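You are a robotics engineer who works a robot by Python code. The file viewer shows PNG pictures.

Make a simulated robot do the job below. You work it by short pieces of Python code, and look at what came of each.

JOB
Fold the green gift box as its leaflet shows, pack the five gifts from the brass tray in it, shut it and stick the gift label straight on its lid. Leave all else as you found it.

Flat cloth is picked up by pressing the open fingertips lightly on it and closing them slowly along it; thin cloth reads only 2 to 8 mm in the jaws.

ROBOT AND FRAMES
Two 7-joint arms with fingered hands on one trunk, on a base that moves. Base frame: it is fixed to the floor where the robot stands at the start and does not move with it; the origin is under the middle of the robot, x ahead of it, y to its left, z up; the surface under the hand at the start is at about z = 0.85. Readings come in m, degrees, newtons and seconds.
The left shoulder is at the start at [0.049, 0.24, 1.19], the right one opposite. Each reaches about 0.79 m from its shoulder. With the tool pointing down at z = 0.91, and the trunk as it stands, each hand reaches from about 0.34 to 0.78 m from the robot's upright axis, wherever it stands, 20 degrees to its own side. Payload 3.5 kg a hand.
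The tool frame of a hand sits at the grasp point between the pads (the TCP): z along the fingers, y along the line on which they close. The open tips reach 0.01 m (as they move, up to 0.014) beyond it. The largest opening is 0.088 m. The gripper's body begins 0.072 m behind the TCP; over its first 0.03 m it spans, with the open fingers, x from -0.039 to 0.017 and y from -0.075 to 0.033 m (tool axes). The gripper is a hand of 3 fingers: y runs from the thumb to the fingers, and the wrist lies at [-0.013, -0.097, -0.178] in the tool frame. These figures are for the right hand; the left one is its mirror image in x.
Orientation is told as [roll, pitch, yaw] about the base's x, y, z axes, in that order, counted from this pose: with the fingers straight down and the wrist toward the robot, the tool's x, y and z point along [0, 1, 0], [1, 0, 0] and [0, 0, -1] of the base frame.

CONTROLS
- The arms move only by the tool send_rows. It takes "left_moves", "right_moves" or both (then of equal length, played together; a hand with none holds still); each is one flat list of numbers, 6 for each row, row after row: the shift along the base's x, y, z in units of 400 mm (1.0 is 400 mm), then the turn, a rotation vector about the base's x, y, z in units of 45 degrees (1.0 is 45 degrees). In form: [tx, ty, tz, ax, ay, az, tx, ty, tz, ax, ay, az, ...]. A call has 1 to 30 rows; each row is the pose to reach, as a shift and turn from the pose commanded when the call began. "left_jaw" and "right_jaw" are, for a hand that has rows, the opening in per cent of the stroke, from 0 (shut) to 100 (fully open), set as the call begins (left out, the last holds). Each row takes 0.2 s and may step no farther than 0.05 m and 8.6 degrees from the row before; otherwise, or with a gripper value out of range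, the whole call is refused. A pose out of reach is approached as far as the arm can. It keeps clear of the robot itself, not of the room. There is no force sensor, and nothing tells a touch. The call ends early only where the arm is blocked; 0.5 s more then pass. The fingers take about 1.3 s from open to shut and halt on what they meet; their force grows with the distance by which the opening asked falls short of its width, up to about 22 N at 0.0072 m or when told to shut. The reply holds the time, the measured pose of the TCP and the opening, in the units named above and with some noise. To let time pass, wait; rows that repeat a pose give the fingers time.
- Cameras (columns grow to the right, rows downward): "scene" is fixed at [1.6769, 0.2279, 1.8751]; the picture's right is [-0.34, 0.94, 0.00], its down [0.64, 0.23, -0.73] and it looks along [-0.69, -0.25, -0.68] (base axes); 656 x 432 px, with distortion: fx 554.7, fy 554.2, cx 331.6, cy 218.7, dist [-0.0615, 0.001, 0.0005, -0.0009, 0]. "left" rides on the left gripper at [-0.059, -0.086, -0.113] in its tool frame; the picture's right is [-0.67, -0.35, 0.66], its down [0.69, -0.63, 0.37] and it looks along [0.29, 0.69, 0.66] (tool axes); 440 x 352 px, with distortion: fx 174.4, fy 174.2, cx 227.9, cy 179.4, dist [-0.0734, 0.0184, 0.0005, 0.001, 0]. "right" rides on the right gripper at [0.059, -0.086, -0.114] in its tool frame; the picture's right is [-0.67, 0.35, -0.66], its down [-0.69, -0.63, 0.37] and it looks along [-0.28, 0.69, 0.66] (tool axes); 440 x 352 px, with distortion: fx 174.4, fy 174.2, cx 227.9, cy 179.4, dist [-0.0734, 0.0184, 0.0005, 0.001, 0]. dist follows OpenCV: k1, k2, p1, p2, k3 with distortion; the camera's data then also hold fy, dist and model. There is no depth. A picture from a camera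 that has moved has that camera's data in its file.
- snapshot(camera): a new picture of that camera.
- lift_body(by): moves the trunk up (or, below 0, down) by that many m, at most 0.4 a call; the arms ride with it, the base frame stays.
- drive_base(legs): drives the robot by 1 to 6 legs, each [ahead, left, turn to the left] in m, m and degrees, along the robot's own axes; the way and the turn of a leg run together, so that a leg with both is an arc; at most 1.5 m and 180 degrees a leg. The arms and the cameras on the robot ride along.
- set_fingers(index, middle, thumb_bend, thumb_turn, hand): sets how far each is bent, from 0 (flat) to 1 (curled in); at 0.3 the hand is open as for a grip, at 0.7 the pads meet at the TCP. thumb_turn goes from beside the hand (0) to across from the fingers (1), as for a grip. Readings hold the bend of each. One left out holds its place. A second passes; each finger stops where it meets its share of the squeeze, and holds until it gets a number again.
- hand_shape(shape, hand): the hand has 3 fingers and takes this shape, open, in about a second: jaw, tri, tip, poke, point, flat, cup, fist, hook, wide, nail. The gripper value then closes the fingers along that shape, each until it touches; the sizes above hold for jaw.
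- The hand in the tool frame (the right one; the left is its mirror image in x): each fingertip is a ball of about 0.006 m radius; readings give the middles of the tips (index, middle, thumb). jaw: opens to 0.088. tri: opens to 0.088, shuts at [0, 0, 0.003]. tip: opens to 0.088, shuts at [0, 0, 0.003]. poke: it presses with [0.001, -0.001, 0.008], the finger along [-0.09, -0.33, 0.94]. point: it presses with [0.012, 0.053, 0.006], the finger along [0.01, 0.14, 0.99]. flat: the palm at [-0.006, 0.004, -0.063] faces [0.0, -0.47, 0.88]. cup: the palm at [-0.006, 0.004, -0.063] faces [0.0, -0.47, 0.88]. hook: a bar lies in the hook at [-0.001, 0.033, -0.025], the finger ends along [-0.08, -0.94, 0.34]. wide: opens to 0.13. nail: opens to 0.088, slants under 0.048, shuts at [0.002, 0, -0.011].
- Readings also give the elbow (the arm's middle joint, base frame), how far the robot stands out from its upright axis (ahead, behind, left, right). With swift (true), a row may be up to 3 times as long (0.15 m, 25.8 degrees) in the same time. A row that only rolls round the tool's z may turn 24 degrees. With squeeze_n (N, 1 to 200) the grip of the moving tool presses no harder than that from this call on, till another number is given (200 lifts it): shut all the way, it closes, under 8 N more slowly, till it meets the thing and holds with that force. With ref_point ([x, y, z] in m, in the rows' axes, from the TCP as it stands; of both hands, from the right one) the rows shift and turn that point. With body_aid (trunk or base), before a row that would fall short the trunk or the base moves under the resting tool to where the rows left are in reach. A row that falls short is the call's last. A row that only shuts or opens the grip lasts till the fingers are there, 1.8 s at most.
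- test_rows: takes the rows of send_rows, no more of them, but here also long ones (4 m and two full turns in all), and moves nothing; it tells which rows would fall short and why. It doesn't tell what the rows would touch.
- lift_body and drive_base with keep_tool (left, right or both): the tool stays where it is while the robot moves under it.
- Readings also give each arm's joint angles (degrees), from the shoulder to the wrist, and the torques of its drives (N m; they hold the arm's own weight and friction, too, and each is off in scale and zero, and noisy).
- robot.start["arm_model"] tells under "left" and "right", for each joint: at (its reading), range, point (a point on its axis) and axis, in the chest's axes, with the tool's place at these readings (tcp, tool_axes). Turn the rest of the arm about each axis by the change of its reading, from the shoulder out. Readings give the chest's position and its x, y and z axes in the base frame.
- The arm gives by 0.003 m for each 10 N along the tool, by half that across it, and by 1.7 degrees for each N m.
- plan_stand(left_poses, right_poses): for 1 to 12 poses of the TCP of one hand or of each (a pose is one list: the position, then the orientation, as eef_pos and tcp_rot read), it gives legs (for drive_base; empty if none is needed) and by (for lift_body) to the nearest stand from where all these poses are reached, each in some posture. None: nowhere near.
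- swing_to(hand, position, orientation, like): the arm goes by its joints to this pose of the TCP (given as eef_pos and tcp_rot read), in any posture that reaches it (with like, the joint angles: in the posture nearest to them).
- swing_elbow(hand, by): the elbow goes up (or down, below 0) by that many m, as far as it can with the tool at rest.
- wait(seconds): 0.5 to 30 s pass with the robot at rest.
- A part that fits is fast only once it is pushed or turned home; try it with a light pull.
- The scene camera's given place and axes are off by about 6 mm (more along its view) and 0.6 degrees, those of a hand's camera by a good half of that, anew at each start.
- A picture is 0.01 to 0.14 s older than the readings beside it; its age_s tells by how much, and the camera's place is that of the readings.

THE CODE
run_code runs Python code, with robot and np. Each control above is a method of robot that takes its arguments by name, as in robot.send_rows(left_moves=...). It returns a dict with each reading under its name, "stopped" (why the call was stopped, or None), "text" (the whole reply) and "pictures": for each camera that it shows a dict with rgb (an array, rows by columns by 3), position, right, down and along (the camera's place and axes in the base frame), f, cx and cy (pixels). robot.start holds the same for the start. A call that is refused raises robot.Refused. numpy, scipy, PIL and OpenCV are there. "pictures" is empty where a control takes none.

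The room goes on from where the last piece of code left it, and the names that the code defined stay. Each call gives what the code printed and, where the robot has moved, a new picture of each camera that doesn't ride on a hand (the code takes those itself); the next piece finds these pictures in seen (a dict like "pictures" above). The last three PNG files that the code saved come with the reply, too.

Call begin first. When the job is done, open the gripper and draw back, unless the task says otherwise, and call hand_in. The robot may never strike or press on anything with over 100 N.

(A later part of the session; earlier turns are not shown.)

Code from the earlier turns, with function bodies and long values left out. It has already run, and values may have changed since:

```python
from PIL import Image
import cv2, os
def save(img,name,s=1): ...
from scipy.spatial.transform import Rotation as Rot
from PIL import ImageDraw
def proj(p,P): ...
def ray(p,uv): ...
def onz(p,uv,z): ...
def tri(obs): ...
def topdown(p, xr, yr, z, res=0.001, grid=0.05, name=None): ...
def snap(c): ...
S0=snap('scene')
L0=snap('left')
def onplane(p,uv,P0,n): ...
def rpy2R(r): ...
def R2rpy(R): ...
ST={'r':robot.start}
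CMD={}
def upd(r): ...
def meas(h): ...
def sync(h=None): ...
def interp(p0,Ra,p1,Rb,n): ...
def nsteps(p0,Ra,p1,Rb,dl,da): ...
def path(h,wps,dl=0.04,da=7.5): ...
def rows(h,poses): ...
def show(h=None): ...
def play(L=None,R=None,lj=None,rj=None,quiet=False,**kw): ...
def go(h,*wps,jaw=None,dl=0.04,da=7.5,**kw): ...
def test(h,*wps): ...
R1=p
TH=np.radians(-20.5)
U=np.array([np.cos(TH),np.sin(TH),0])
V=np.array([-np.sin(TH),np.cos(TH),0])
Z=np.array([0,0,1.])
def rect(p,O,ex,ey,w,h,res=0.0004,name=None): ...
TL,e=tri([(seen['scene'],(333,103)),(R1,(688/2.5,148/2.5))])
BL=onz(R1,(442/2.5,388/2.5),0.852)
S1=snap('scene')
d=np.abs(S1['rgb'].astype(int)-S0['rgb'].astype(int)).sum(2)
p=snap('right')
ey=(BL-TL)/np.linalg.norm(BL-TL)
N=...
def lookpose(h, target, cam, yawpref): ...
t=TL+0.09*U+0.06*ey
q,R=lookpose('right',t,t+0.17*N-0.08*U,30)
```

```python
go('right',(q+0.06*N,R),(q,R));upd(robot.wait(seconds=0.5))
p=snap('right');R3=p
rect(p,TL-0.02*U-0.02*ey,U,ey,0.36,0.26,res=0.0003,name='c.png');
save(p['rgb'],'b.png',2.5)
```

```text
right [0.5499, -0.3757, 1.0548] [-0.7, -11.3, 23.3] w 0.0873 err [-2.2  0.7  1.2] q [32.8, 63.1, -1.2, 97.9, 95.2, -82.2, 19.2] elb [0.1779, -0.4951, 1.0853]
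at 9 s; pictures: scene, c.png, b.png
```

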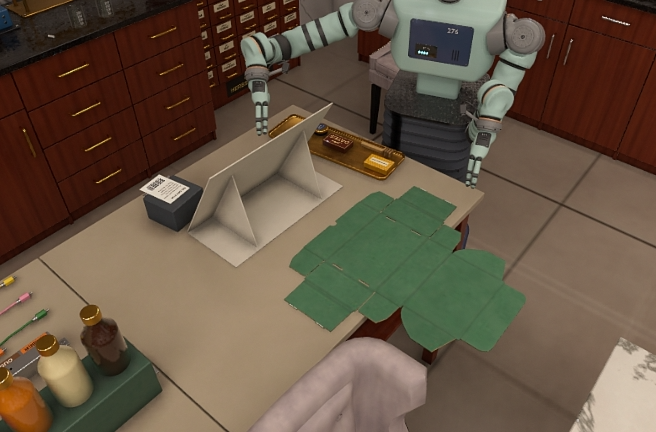

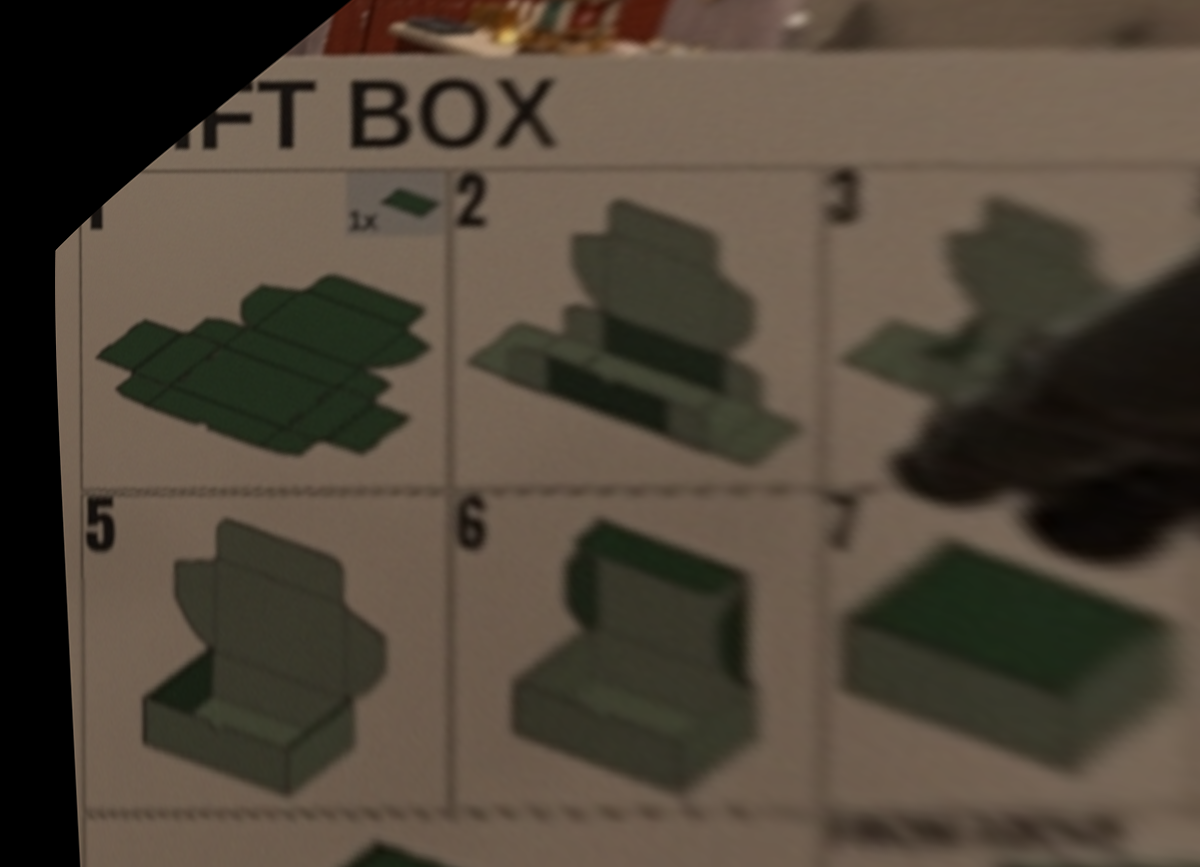

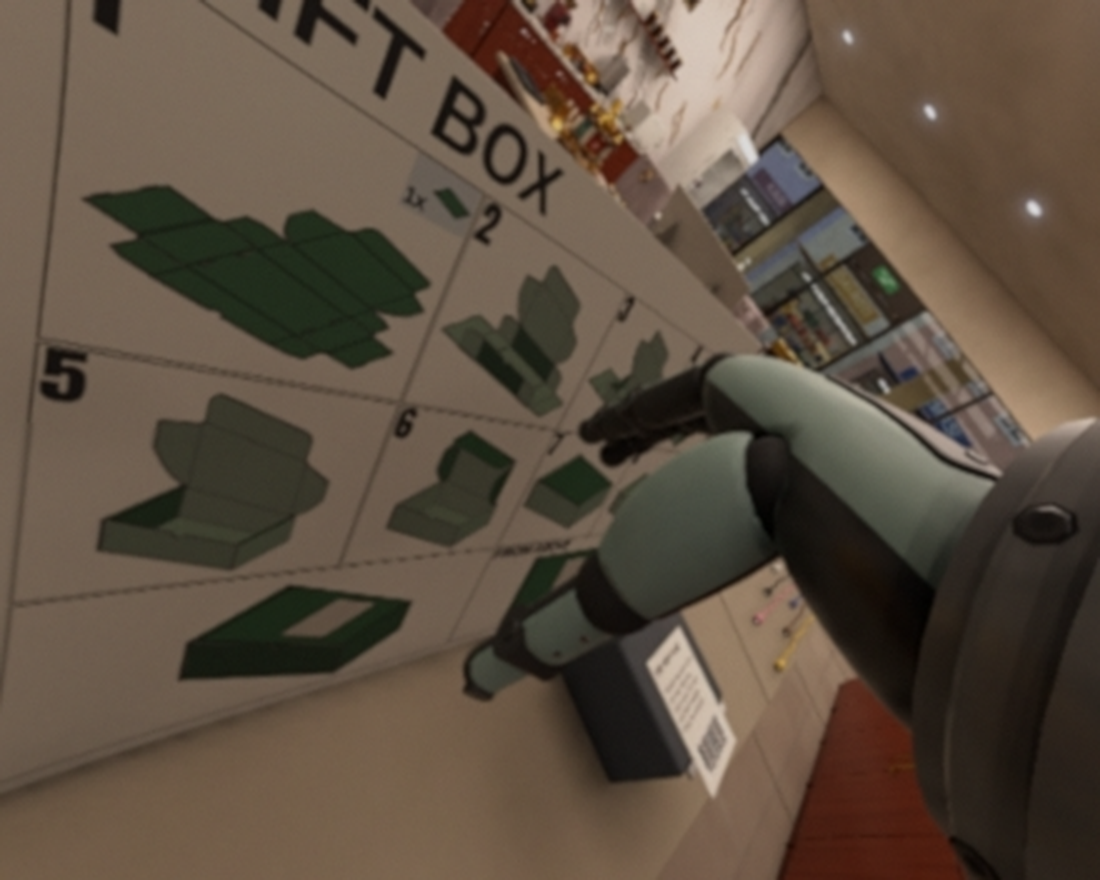

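```python
go('right',(q+0.1*N,R),([0.36,-0.45,1.15],[0,0,0]))
LS=[]
for pos,rpy in [([0.55,0.22,1.02],[0,0,0]),([0.62,0.18,1.04],[0,20,0])]:
    go('left',(pos,rpy));upd(robot.wait(seconds=0.6));LS.append(snap('left'))
save(LS[0]['rgb'],'a.png',2.5);save(LS[1]['rgb'],'b.png',2.5)
```

```text
right [0.3581, -0.4514, 1.1522] [0.0, 0.1, -0.2] w 0.0873 err [-1.9 -1.4  2.2] q [-12.1, 84.0, 50.4, 119.5, 120.9, -105.9, 56.0] elb [0.0321, -0.541, 1.1831]
left [0.5503, 0.22, 1.0208] [0.0, 0.1, 0.1] w 0.0877 err [0.3 0.  0.8] q [45.5, 10.9, 6.7, 106.5, 60.2, -139.9, 61.2] elb [0.2679, 0.2649, 0.9843]
left [0.6189, 0.1806, 1.0423] [0.1, 20.0, -0.2] w 0.0877 err [-1.1  0.6  2.3] q [70.8, 12.5, 5.2, 62.6, 64.3, -141.3, 64.5] elb [0.3436, 0.2362, 1.098]
at 15 s; pictures: scene, a.png, b.png
```

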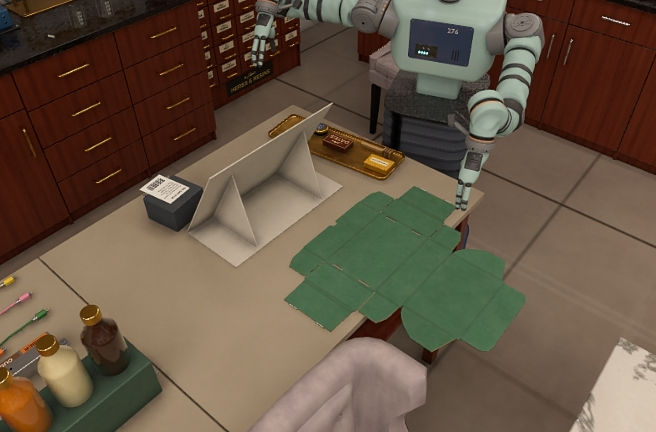

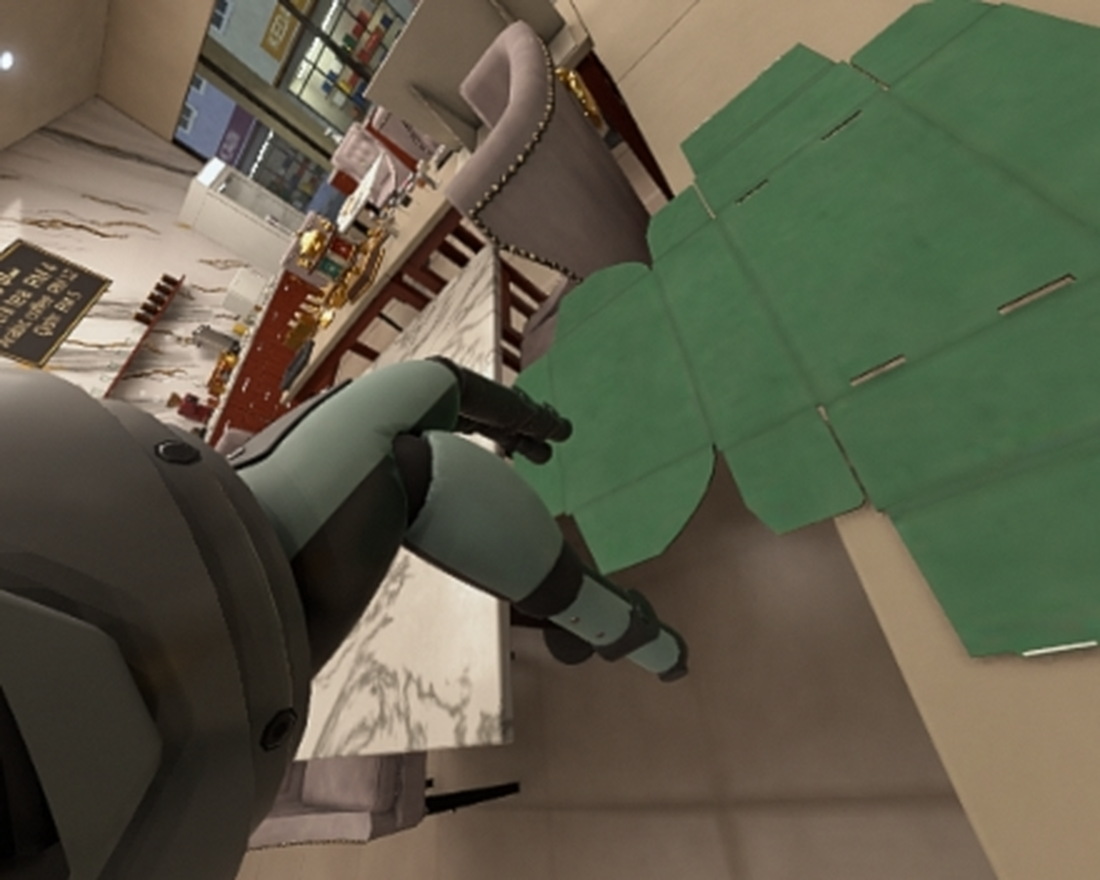

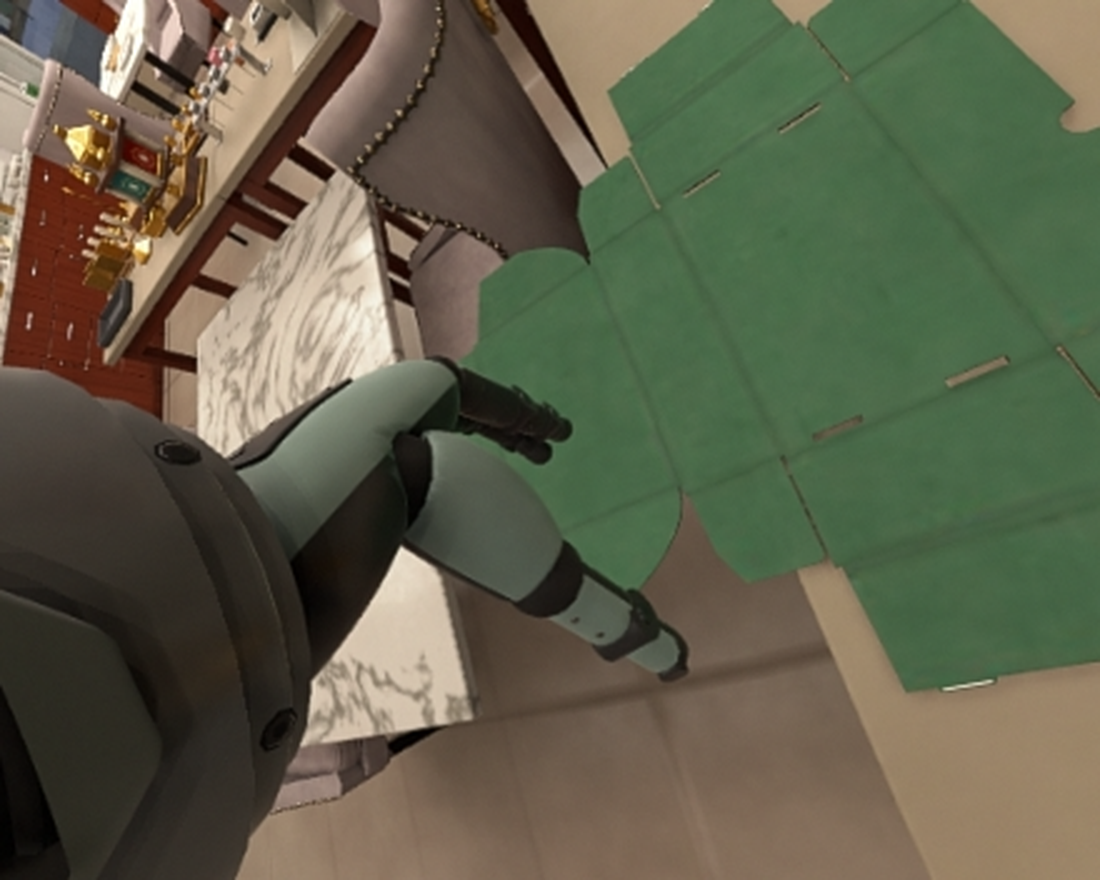

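```python
def T(u,v,z): return u*U+v*V+z*Z
def toT(P): P=np.asarray(P); return np.array([P@U,P@V,P[2]])
def top(p,ur,vr,z,res=0.0005,grid=0.02,name=None,pts=None):
    xs=np.arange(ur[1],ur[0],-res); ys=np.arange(vr[1],vr[0],-res)
    X,Y=np.meshgrid(xs,ys,indexing='ij')
    uv=proj(p,X[...,None]*U+Y[...,None]*V+z*Z).astype(np.float32)
    im=cv2.remap(p['rgb'],uv[...,0],uv[...,1],cv2.INTER_CUBIC)
    I=Image.fromarray(im); d=ImageDraw.Draw(I,'RGBA')
    if grid:
        for x in np.arange(np.ceil(ur[0]/grid)*grid,ur[1],grid):
            r=(ur[1]-x)/res; d.line([(0,r),(I.width,r)],fill=(255,255,0,35)); d.text((2,r),'%.2f'%x,fill=(255,255,0,255))
        for y in np.arange(np.ceil(vr[0]/grid)*grid,vr[1],grid):
            c=(vr[1]-y)/res; d.line([(c,0),(c,I.height)],fill=(255,255,0,35)); d.text((c+2,2),'%.2f'%y,fill=(255,255,0,255))
    if name: I.save(name)
    return I
top(L0,(0.36,1.02),(0.08,0.68),0.852,name='a.png',grid=0.05)
top(LS[1],(0.36,1.02),(0.08,0.68),0.852,name='b.png',grid=0.05)
top(S1,(0.36,1.02),(0.08,0.68),0.852,name='c.png',grid=0.05)
```

```text
at 15 s; pictures: a.png, b.png, c.png
```

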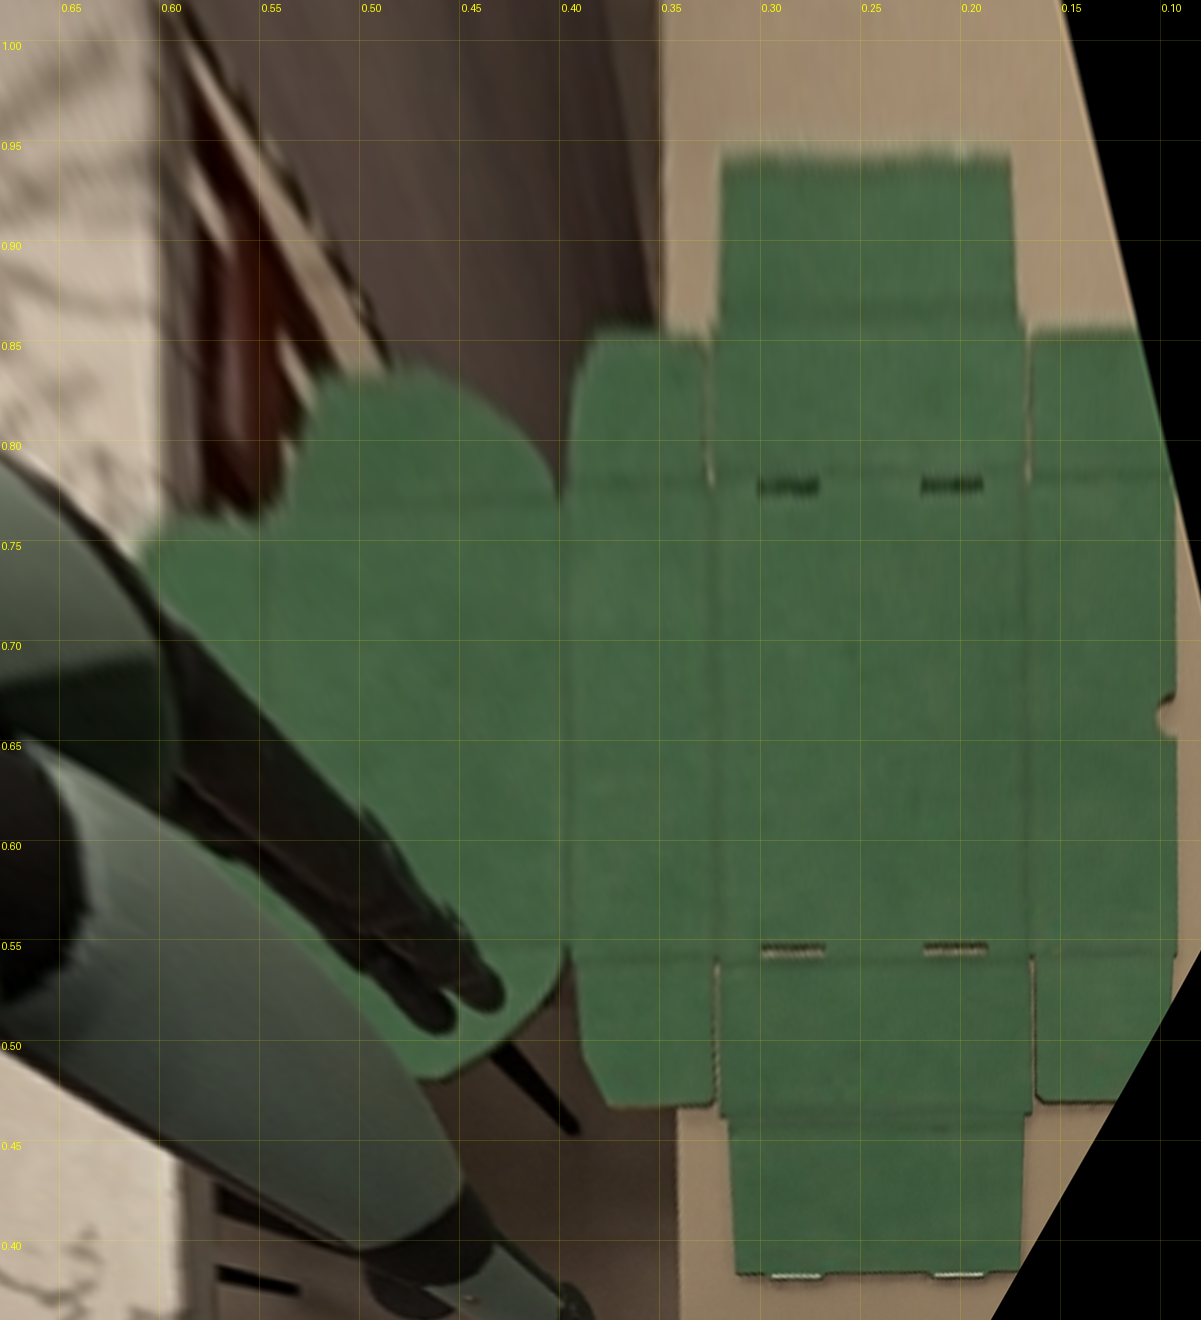

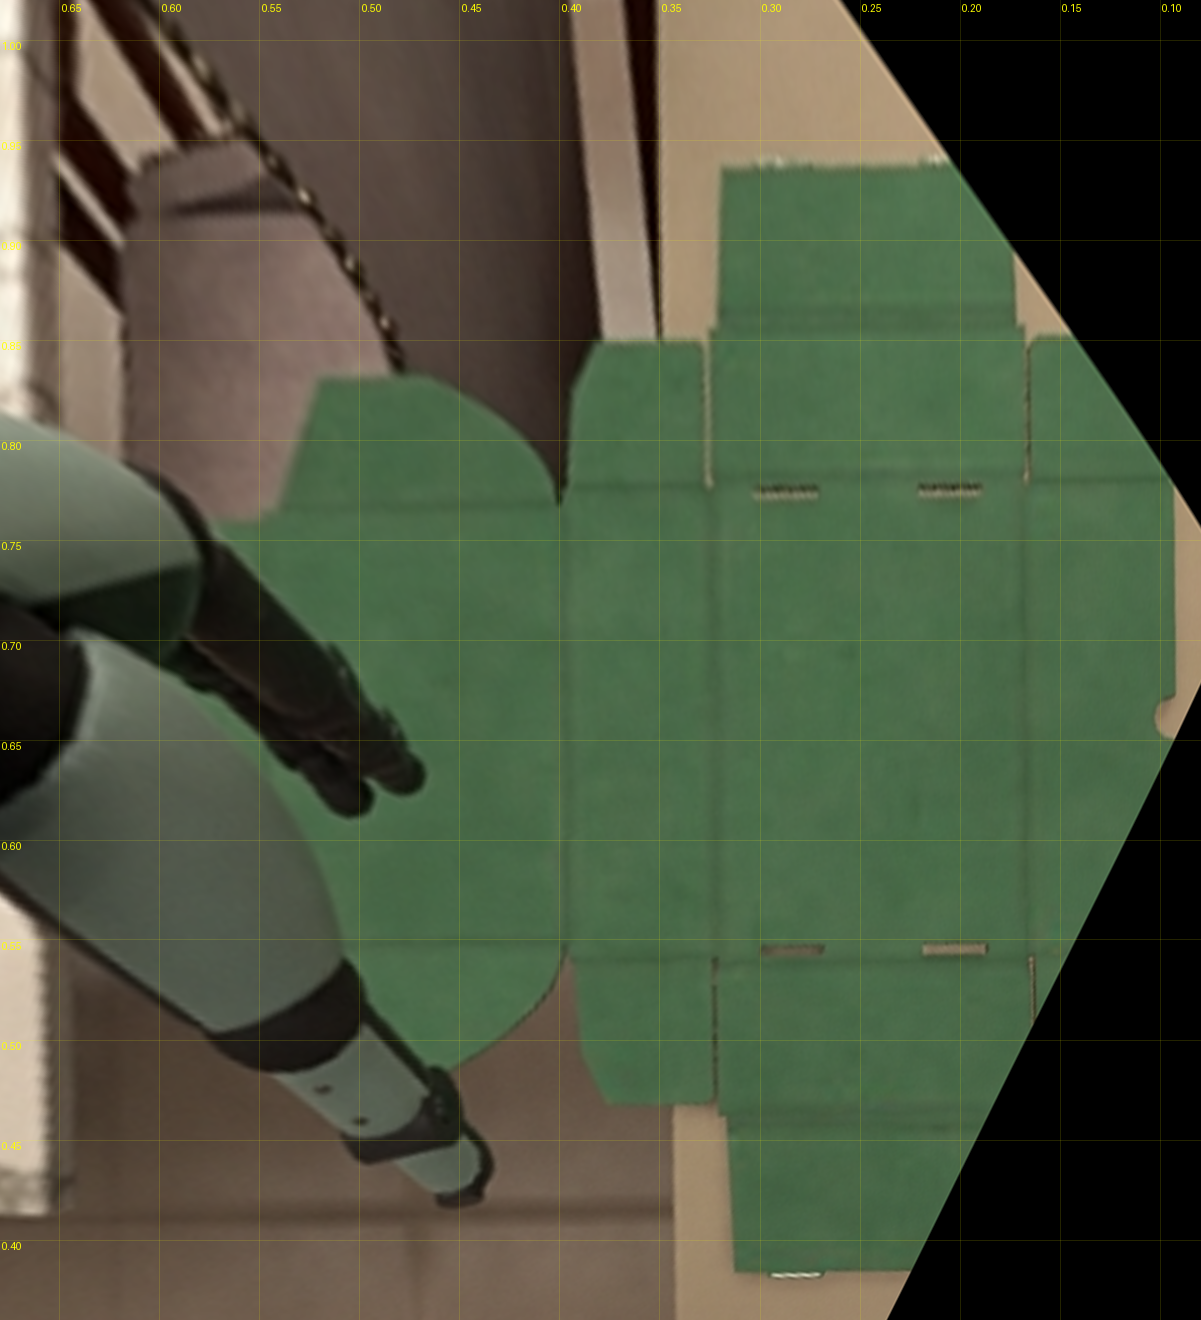

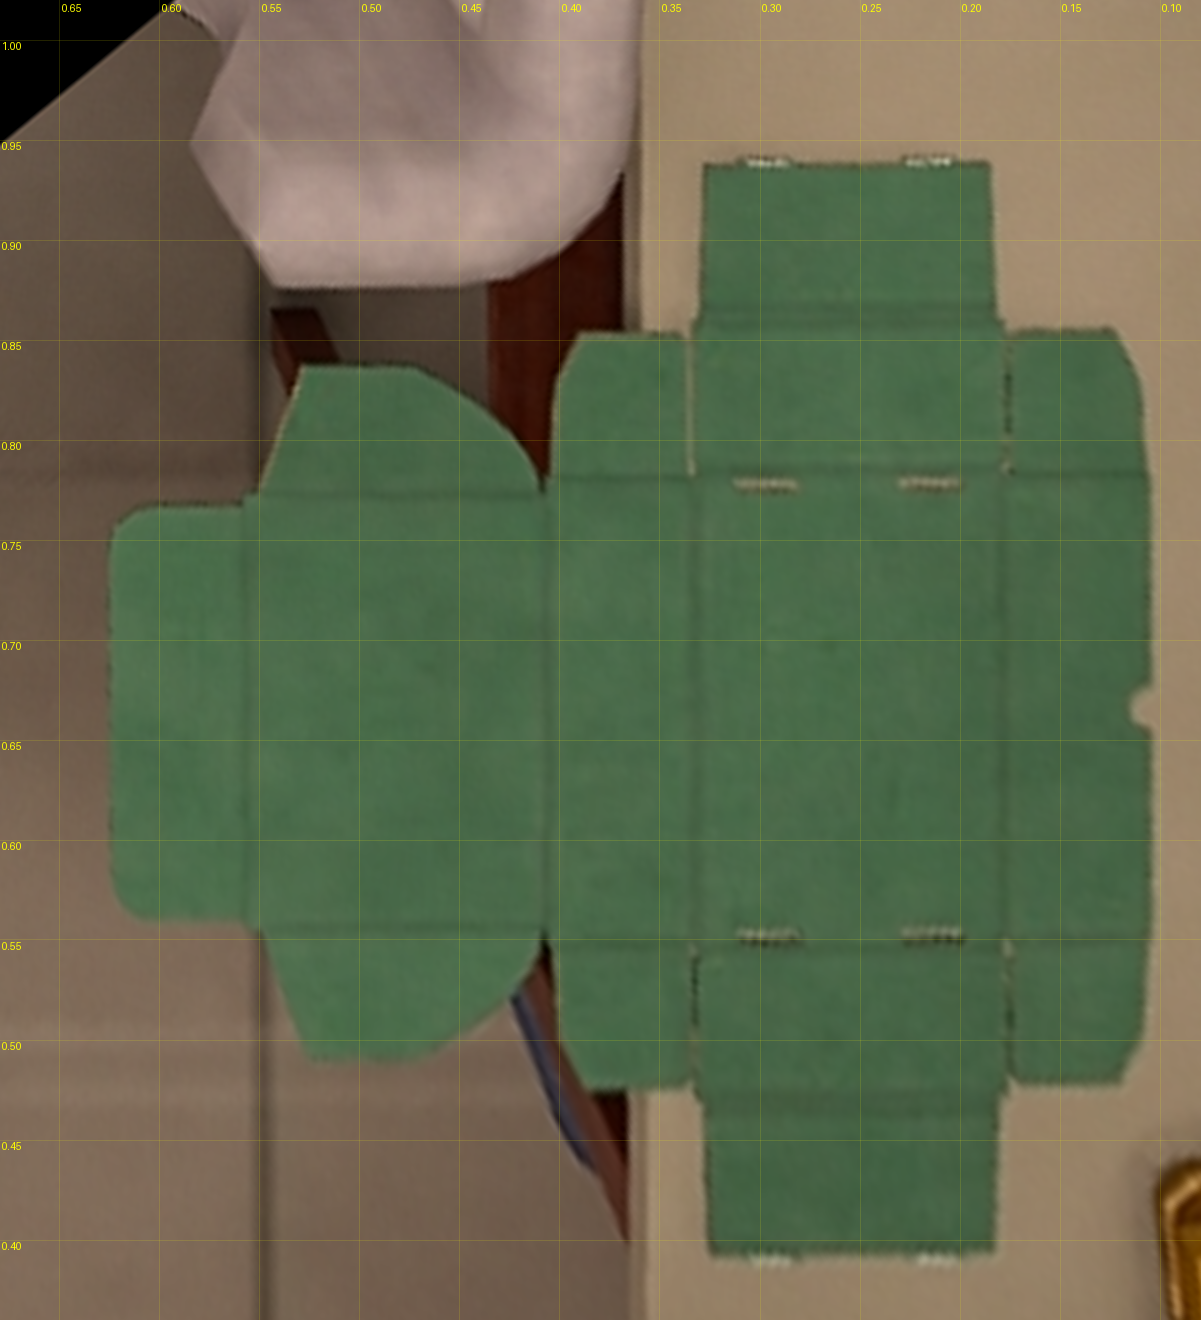

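```python
TH=np.radians(-19.8)
U=np.array([np.cos(TH),np.sin(TH),0]);V=np.array([-np.sin(TH),np.cos(TH),0])
go('left',([0.45,0.25,1.08],[0,0,0]))
r=upd(robot.drive_base(legs=[[-0.04,0,0],[0,0,-19.8],[0,0.26,0]]));print(r['text']);sync()
x,y,hd=r['robot x, y, heading'];print(toT([x,y,0]))
```

```text
left [0.4473, 0.2518, 1.0834] [0.0, 0.1, -0.1] w 0.0878 err [-2.7  1.8  3.4] q [44.6, 55.5, -9.8, 128.8, 106.0, -137.6, 100.9] elb [0.2337, 0.4547, 1.0863]
t: 20.8
left_eef_pos: [0.5539, 0.328, 1.0848]
left_tcp_rot: [0.4, 0.0, -20.0]
left_width: 0.0878
left_shape: jaw
left_bend: [0.3, 0.3, 0.3, 0.97]
left_fingertips: [[-0.0044, 0.0489, 0.0021], [0.0085, 0.0506, 0.0024], [-0.0004, -0.0502, 0.0015]]
left_joint angles: [44.6, 55.6, -9.8, 128.9, 105.9, -137.6, 100.8]
left_joint torques: [11.39, 7.32, 6.11, 0.74, -0.26, -0.07, 0.0]
left_elbow: [0.4232, 0.5994, 1.0845]
right_eef_pos: [0.2314, -0.3011, 1.1516]
right_tcp_rot: [0.2, 0.1, -20.0]
right_width: 0.0873
right_shape: jaw
right_bend: [0.3, 0.3, 0.3, 0.97]
right_fingertips: [[0.0054, 0.0493, 0.002], [-0.0081, 0.0507, 0.0038], [0.0002, -0.0499, 0.0004]]
right_joint angles: [-12.2, 83.9, 50.3, 119.5, 120.8, -105.8, 55.9]
right_joint torques: [2.65, 10.47, 4.37, 0.05, 0.12, 0.2, 0.07]
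right_elbow: [-0.1053, -0.272, 1.1784]
trunk travel left (down, up): [-0.267, 0.187]
robot x, y, heading: [0.0511, 0.2462, -19.9]
stands out: [0.512, 0.248, 0.531, 0.608]
chest position: [0.0472, 0.242, 1.1916]
chest axes: [[0.9363, -0.338, -0.0957], [0.3398, 0.9405, 0.0035], [0.0888, -0.0359, 0.9954]]
[-0.03531827  0.24895435  0.        ]
at 21 s; pictures: scene
```

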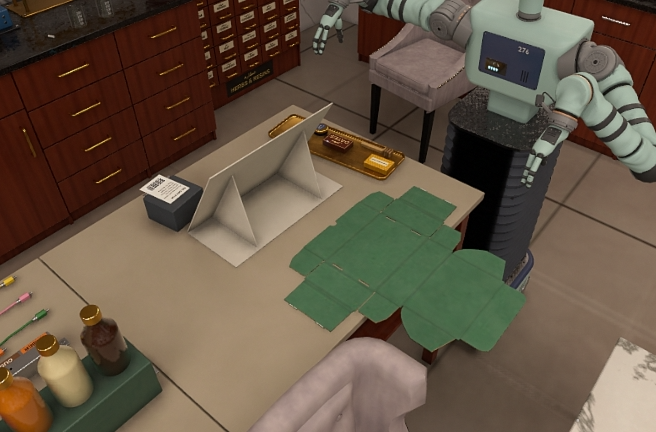

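```python
RT=Rot.from_euler('z',TH).as_matrix()
def TR(r=0,p=0,y=0): return RT@rpy2R([r,p,y])
def TRinv(R): return R2rpy(RT.T@R)
def show(h=None):
    r=ST['r']
    for k in ([h] if h else ['left','right']):
        p,R=meas(k)
        print(k,'uvz',toT(p).round(4),'rpy',TRinv(R).round(1),'w',r[k+'_width'],'err',np.round(toT(p-CMD[k][0])*1000,1),'q',np.round(r[k+'_joint angles']).astype(int),'elb',toT(r[k+'_elbow']).round(2))
np.set_printoptions(suppress=True,linewidth=150)
def test(h,*wps):
    P=path(h,wps,0.1,20)
    r=robot.test_rows(**{h+'_moves':rows(h,P[:30])}); print(r['text'].split('\n')[0]); return r
go('right',(T(0.40,0.12,1.10),TR()))
t=T(0.40,0.12,1.16)
q,R=lookpose('left',t,t+0.27*V+0.05*Z,-20-70)
print(toT(q),TRinv(R))
test('left',(q,R));
```

```text
right uvz [0.4019 0.1245 1.1012] rpy [ 0.   0.1 -0.2] w 0.0873 err [1.9 4.5 1.2] q [  81   58  -51  129  106 -123  124] elb [ 0.27 -0.17  1.22]
[0.48573603 0.28461853 1.13639919] [ -9.90770908 -25.45520735 -67.33414576]
every row is in reach
at 24 s; pictures: scene
```

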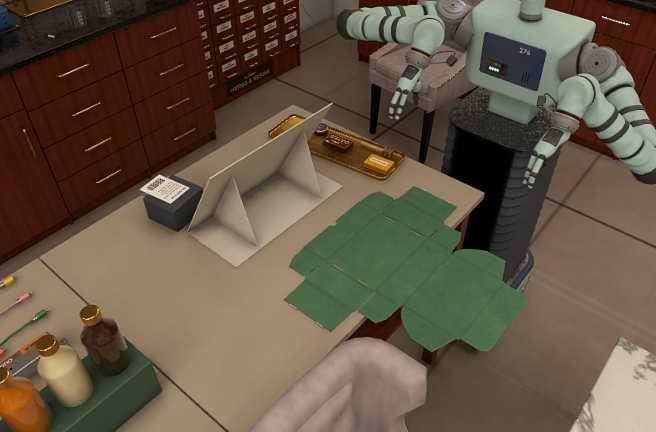

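```python
go('left',(q,R))
def jaw(h,v,**kw):
    return go(h,(None,None),jaw=v,quiet=True,**kw)
def side(p,h='right',lab=''):
    P,Rm=meas(h)
    im=rect(p,P-0.13*Rm[:,1]-0.2*Rm[:,2],Rm[:,1],Rm[:,2],0.24,0.23,res=0.0005)
    I=Image.fromarray(im);d=ImageDraw.Draw(I,'RGBA')
    for y in np.arange(-0.12,0.11,0.02):
        c=(y+0.13)/0.0005;d.line([(c,0),(c,I.height)],fill=(255,255,0,50));d.text((c,0),'%d'%round(y*1000),fill='yellow')
    for z in np.arange(-0.18,0.03,0.02):
        c=(z+0.2)/0.0005;d.line([(0,c),(I.width,c)],fill=(255,255,0,50));d.text((0,c),'%d'%round(z*1000),fill='yellow')
    for tp in ST['r'][h+'_fingertips']:
        c=((tp[1]+0.13)/0.0005,(tp[2]+0.2)/0.0005);d.ellipse([c[0]-12,c[1]-12,c[0]+12,c[1]+12],outline='red')
    d.text((300,20),lab,fill='white')
    print(lab,ST['r'][h+'_fingertips'],ST['r'][h+'_bend'],ST['r'][h+'_width'])
    return np.array(I)
ims=[]
ims.append(side(snap('left'),lab='jaw open'))
jaw('right',0);upd(robot.wait(seconds=0.5));ims.append(side(snap('left'),lab='jaw shut'))
upd(robot.hand_shape(shape='nail',hand='right'));jaw('right',45);upd(robot.wait(seconds=0.5));ims.append(side(snap('left'),lab='nail45'))
for s in ['poke','point','flat']:
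    upd(robot.hand_shape(shape=s,hand='right'));ims.append(side(snap('left'),lab=s))
save(np.vstack([np.hstack(ims[:3]),np.hstack(ims[3:])]),'a.png')
upd(robot.hand_shape(shape='jaw',hand='right'))
save(snap('left')['rgb'],'b.png',2.5)
```

```text
left uvz [0.4869 0.2864 1.1339] rpy [-10.3 -25.5 -67.4] w 0.0878 err [ 1.1  1.8 -2.5] q [  58   12    5   93  107 -117   19] elb [0.27 0.5  1.04]
jaw open [[0.0054, 0.0493, 0.002], [-0.0081, 0.0507, 0.0038], [0.0002, -0.0499, 0.0004]] [0.3, 0.3, 0.3, 0.97] 0.0873
jaw shut [[0.0047, -0.0026, 0.0026], [-0.0112, 0.0, 0.0009], [-0.0022, 0.0017, 0.0005]] [0.72, 0.72, 0.73, 1.0] 0.0
nail45 [[0.0005, 0.0263, -0.0114], [-0.0075, -0.0027, -0.04], [-0.0001, -0.0263, -0.0106]] [0.6, 0.93, 0.39, 1.0] 0.0403
poke [[0.0023, 0.0023, 0.0028], [-0.0082, -0.0021, -0.034], [0.0089, 0.0015, -0.033]] [0.71, 0.89, 1.0, 0.94] 0.0
point [[0.012, 0.0544, 0.0009], [-0.0073, -0.0068, -0.044], [0.0151, 0.029, -0.0237]] [0.25, 0.97, 1.0, 0.58] 0.0
flat [[0.0089, 0.0773, -0.0163], [-0.0094, 0.0836, -0.0092], [0.0339, 0.047, -0.039]] [0.03, 0.06, 0.34, 0.11] 0.0
at 40 s; pictures: scene, a.png, b.png
```

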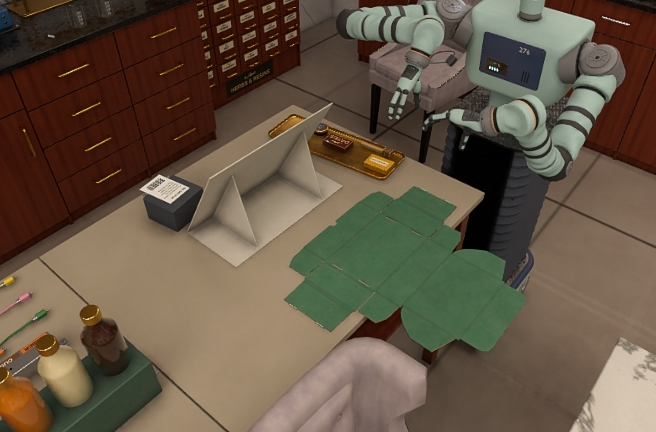

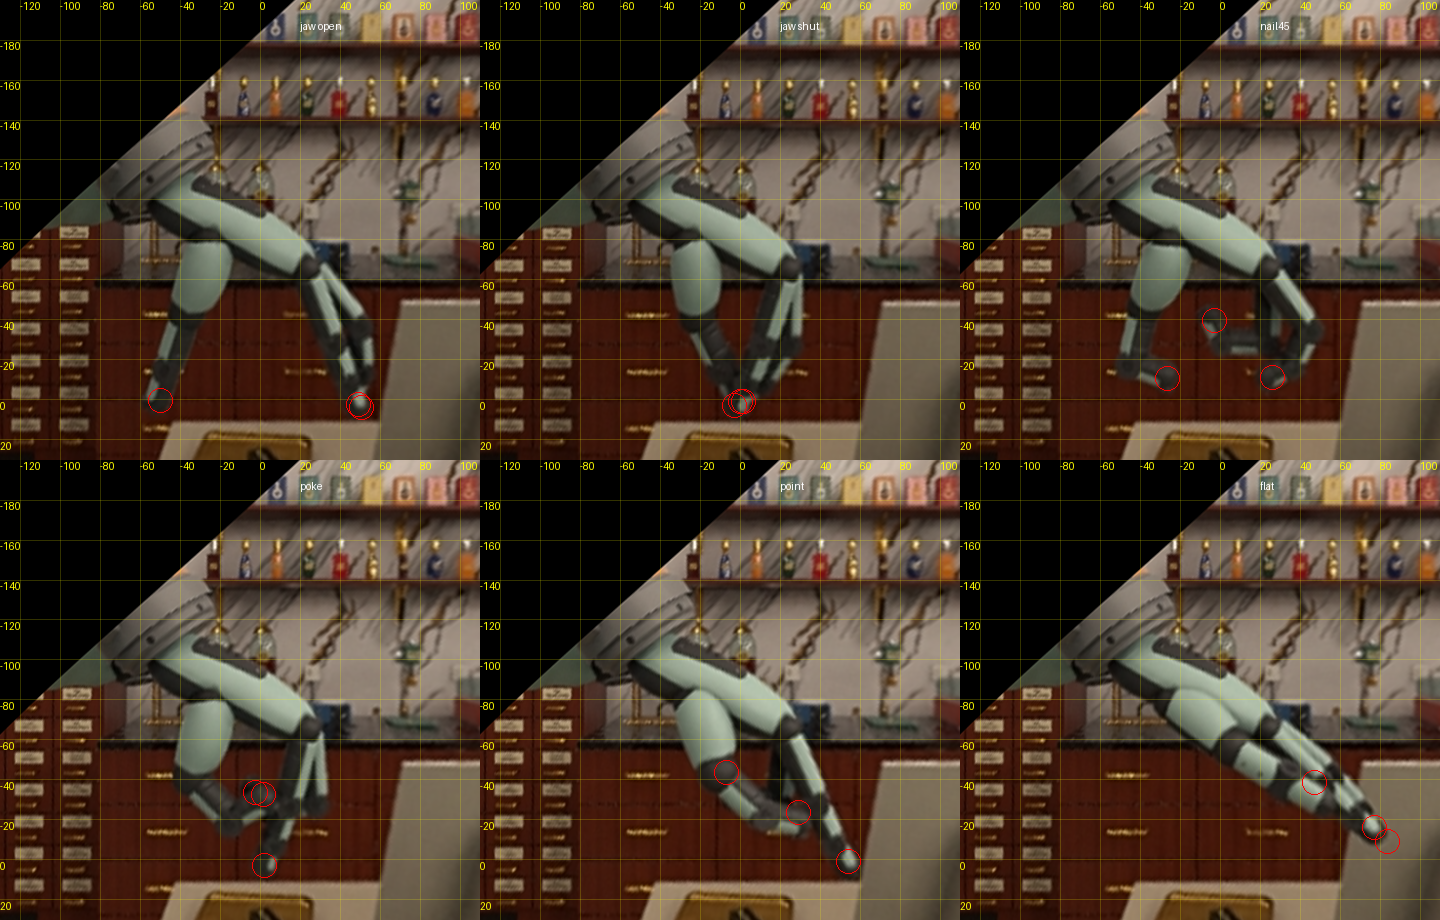

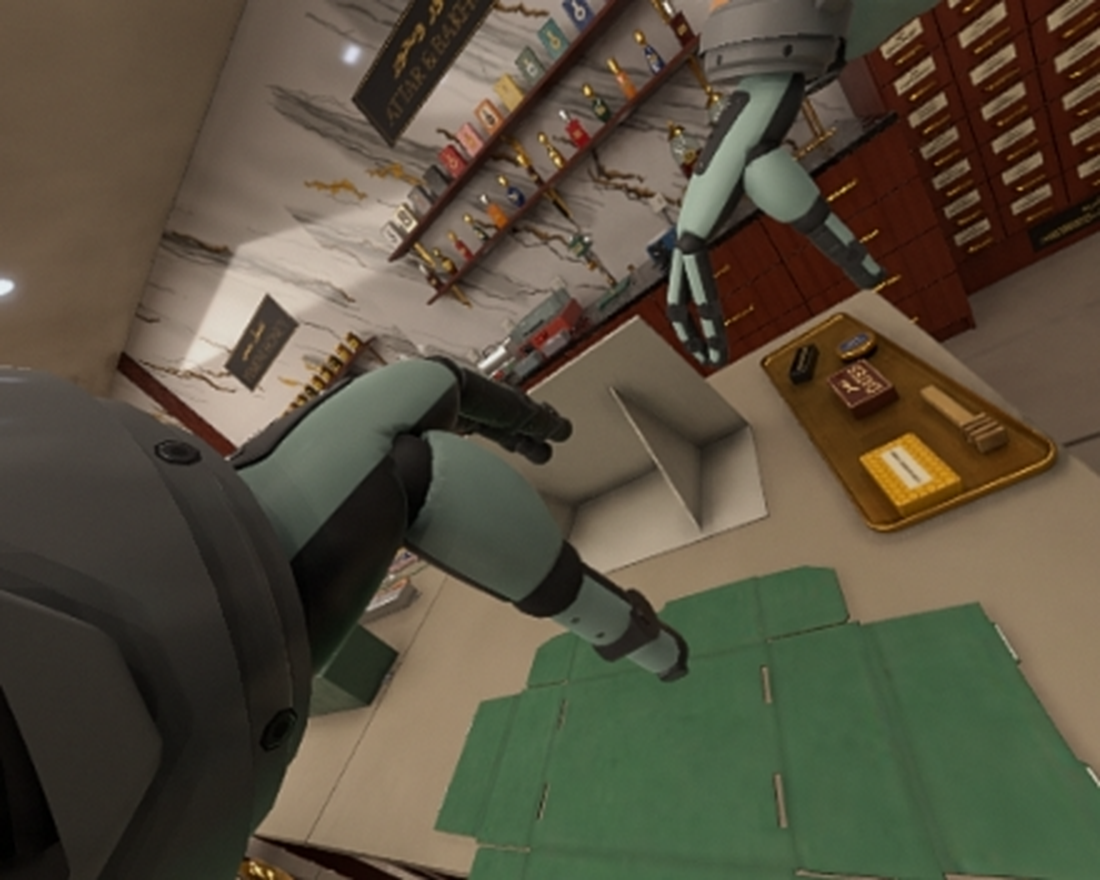

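```python
AM=robot.start['arm_model']
def fk(h,q,r=None):
    m=AM[h];R=np.eye(3);t=np.zeros(3);pts=[];axs=[]
    for i in range(7):
        a=np.array(m['axis'][i]);a=a/np.linalg.norm(a);p=np.array(m['point'][i])
        pts.append(R@p+t);axs.append(R@a)
        Ri=Rot.from_rotvec(a*np.radians(q[i]-m['at'][i])).as_matrix()
        t=t+R@(p-Ri@p);R=R@Ri
    tcp=R@np.array(m['tcp'])+t;Rt=R@np.array(m['tool_axes']).T
    r=r or ST['r'];C=np.array(r['chest axes']).T;c=np.array(r['chest position'])
    return C@tcp+c,C@Rt,np.array(pts)@C.T+c,np.array(axs)@C.T
def jac(h):
    r=ST['r'];tcp,Rt,pts,axs=fk(h,r[h+'_joint angles'])
    return np.cross(axs,tcp-pts)
def tq(h,n=3):
    a=[]
    for i in range(n):
        r=upd(robot.snapshot(camera='scene')) if False else upd(robot.wait(seconds=0.5))
        a.append(r[h+'_joint torques'])
    return np.mean(a,0)
def force(h,t0,t1=None):
    if t1 is None:t1=np.array(ST['r'][h+'_joint torques'])
    F=np.linalg.lstsq(jac(h),np.array(t1)-t0,rcond=None)[0]
    return toT(F)
def tips(h):
    p,R=meas(h);return np.array([toT(p+R@np.array(t)) for t in ST['r'][h+'_fingertips']])
for h in ['left','right']:
    print(fk(h,ST['r'][h+'_joint angles'])[0]-meas(h)[0])
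go('left',(T(0.42,0.45,1.05),TR(0,0,-20)))
go('right',(T(0.45,0.22,1.0),TR()),(T(0.60,0.24,0.95),TR()),(T(0.60,0.24,0.875),TR()))
upd(robot.wait(seconds=0.5));show('right')
t0=np.array(ST['r']['right_joint torques'])
for z in np.arange(0.872,0.8575,-0.002):
    go('right',(T(0.60,0.24,z),TR()),quiet=True)
    F=force('right',t0)
    print(round(z,4),toT(meas('right')[0]).round(4),F.round(1),tips('right')[:,2].round(4),ST['r']['right_fingertips'])
    if F[2]<-4:break
```

```text
[-0.0018356   0.00247143  0.00346619]
[-0.00201423  0.00214035  0.00297808]
left uvz [0.421  0.4545 1.049 ] rpy [ -0.2   0.  -19.8] w 0.0878 err [ 1.   4.5 -1. ] q [  41   41   -8  126   98 -132   75] elb [0.2  0.66 1.03]
right uvz [0.5998 0.2431 0.8767] rpy [ 0.   0.1 -0.2] w 0.087 err [-0.2  3.1  1.7] q [ 73  15 -62  55  56 -76  81] elb [0.3  0.02 1.09]
right uvz [0.5998 0.2431 0.8767] rpy [-0.1  0.1 -0.2] w 0.087 err [-0.2  3.1  1.7] q [ 73  15 -62  55  56 -76  81] elb [0.3  0.02 1.09]
0.872 [0.6001 0.2423 0.872 ] [ 0.8  0.2 -0.7] [0.8697 0.8695 0.8703] [[0.0051, 0.0462, 0.0022], [-0.009, 0.0502, 0.0024], [-0.0001, -0.0503, 0.0018]]
0.87 [0.6008 0.2424 0.8702] [ 0.7 -0.4 -1.5] [0.8679 0.8677 0.8685] [[0.0051, 0.0462, 0.0022], [-0.009, 0.0502, 0.0024], [-0.0001, -0.0503, 0.0018]]
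0.868 [0.6001 0.2429 0.8685] [ 1.2  0.4 -2.3] [0.8662 0.866  0.8668] [[0.0051, 0.0462, 0.0022], [-0.009, 0.0502, 0.0024], [-0.0001, -0.0503, 0.0018]]
0.866 [0.5997 0.2424 0.8659] [ 3.4  0.9 -2.2] [0.8636 0.8634 0.8642] [[0.0051, 0.0462, 0.0022], [-0.009, 0.0502, 0.0024], [-0.0001, -0.0503, 0.0018]]
0.864 [0.6004 0.2429 0.8652] [ 0.5  0.3 -1.9] [0.8629 0.8627 0.8635] [[0.0051, 0.0462, 0.0022], [-0.009, 0.0502, 0.0024], [-0.0001, -0.0503, 0.0018]]
0.862 [0.6006 0.2425 0.8641] [ 0.9  0.6 -1.7] [0.8618 0.8616 0.8624] [[0.0051, 0.0462, 0.0022], [-0.009, 0.0502, 0.0024], [-0.0001, -0.0503, 0.0018]]
0.86 [0.6008 0.2421 0.8628] [ 3.7  2.  -6.1] [0.8606 0.8604 0.861 ] [[0.0051, 0.0462, 0.0022], [-0.009, 0.0502, 0.0024], [-0.0001, -0.0503, 0.0018]]
at 50 s; pictures: scene
```

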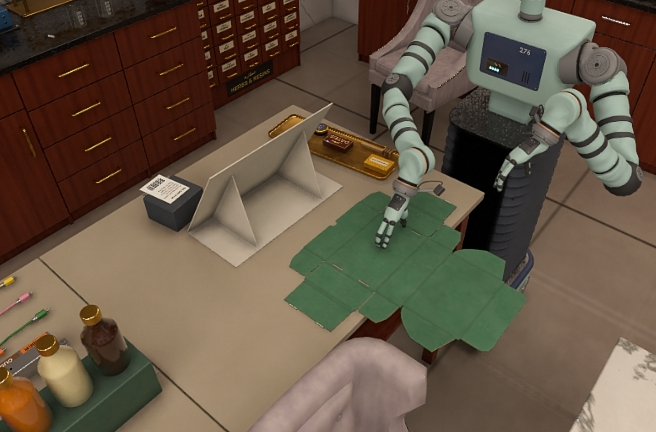

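```python
for z in [0.86,0.858,0.856,0.854]:
    go('right',(T(0.60,0.24,z),TR()),quiet=True);upd(robot.wait(seconds=0.5))
    F=force('right',t0)
    print(round(z,4),toT(meas('right')[0]).round(4),TRinv(meas('right')[1]).round(1),F.round(1),tips('right')[:,2].round(4),ST['r']['right_fingertips'],ST['r']['right_joint torques'])
    if F[2]<-9:break
save(snap('right')['rgb'],'a.png',2.5);save(snap('left')['rgb'],'b.png',2.5)
```

```text
0.86 [0.6009 0.2421 0.8627] [-0.1 -0.2 -0.1] [-1.4 -0.9 -3.5] [0.8607 0.8596 0.8607] [[0.0051, 0.0462, 0.0022], [-0.0091, 0.0498, 0.0033], [-0.0001, -0.0503, 0.0018]] [12.78, 2.18, 2.44, 2.11, 0.17, -0.11, 0.1]
0.858 [0.6    0.2431 0.8611] [ 0.  -0.5 -0.2] [-1.2 -0.9 -6.7] [0.8593 0.8583 0.8589] [[0.0051, 0.0462, 0.0022], [-0.0102, 0.0502, 0.0032], [-0.0001, -0.0503, 0.0018]] [10.72, 2.03, 2.33, 1.61, 0.59, -0.08, 0.03]
0.856 [0.6006 0.2424 0.861 ] [-0.2 -0.9 -0.2] [ -0.2   1.  -10.9] [0.8588 0.8588 0.8599] [[0.0047, 0.0479, 0.0029], [-0.0091, 0.0501, 0.003], [-0.0004, -0.051, 0.0003]] [8.87, 0.66, 2.02, 1.3, 1.05, 0.0, 0.01]
at 53 s; pictures: scene, a.png, b.png
```

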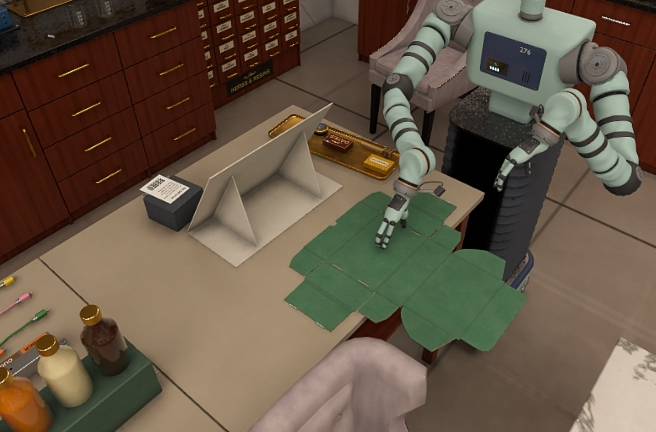

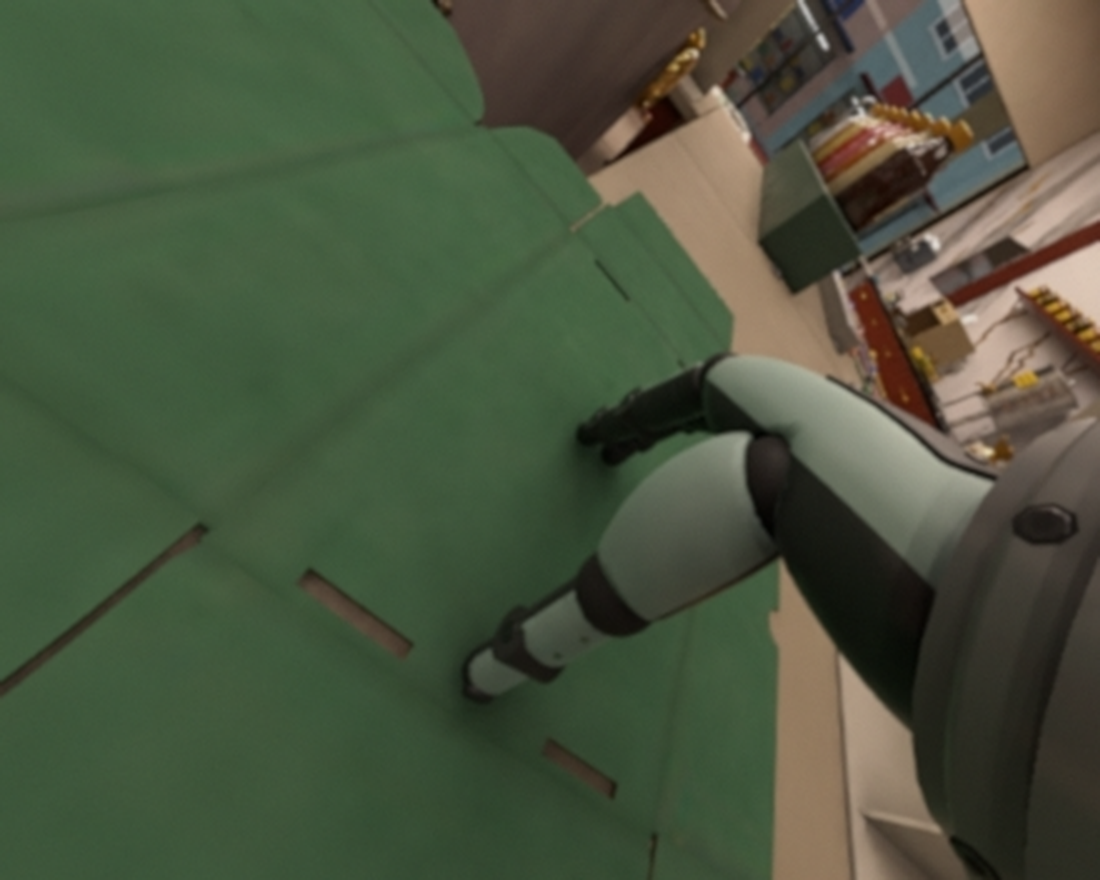

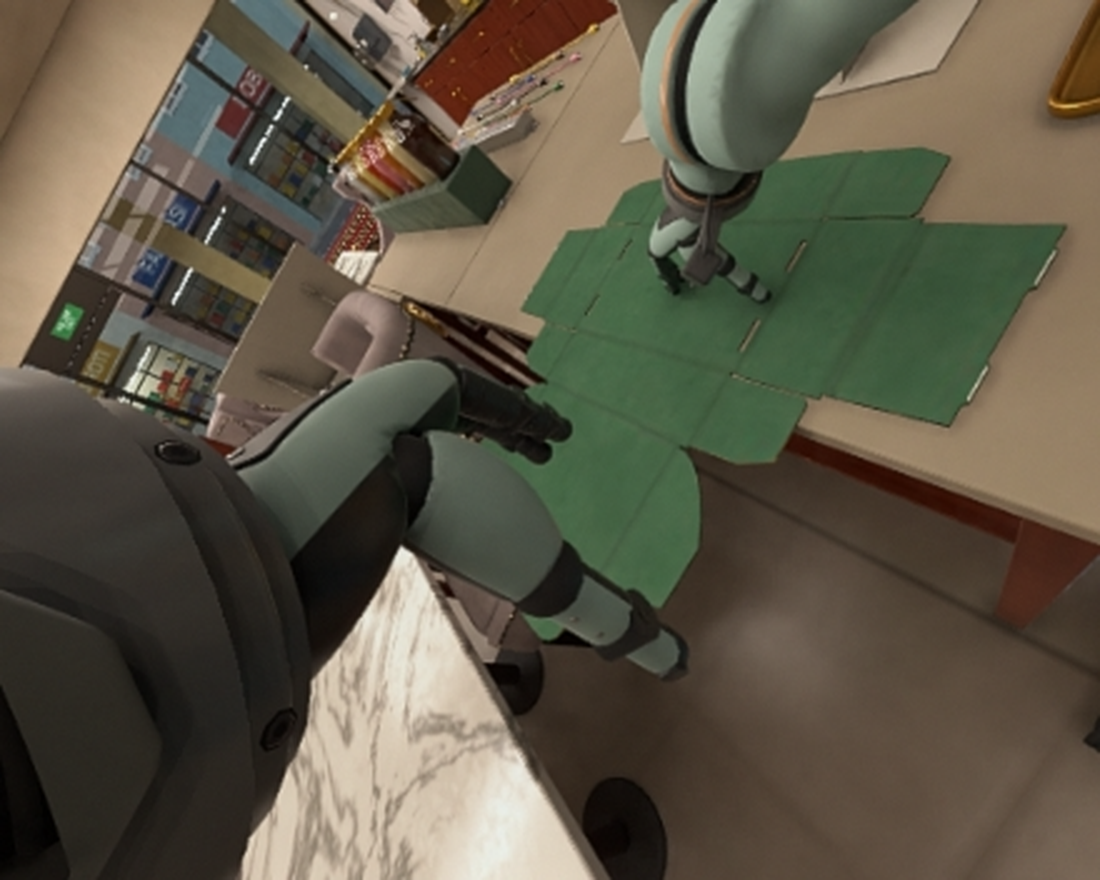

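```python
go('right',(T(0.60,0.24,0.858),TR()),(T(0.47,0.236,0.858),TR()),dl=0.008)
print(force('right',t0))
p=snap('left');top(p,(0.2,0.9),(0.04,0.66),0.853,res=0.0006,name='a.png',grid=0.05);
```

```text
right uvz [0.4711 0.2384 0.8631] rpy [-0.1 -0.6 -0.3] w 0.0872 err [1.1 2.4 5.1] q [  60   25  -65   95   54 -100  108] elb [ 0.28 -0.05  1.04]
[-4.89655397 -0.81706975 -8.60629816]
at 57 s; pictures: scene, a.png
```

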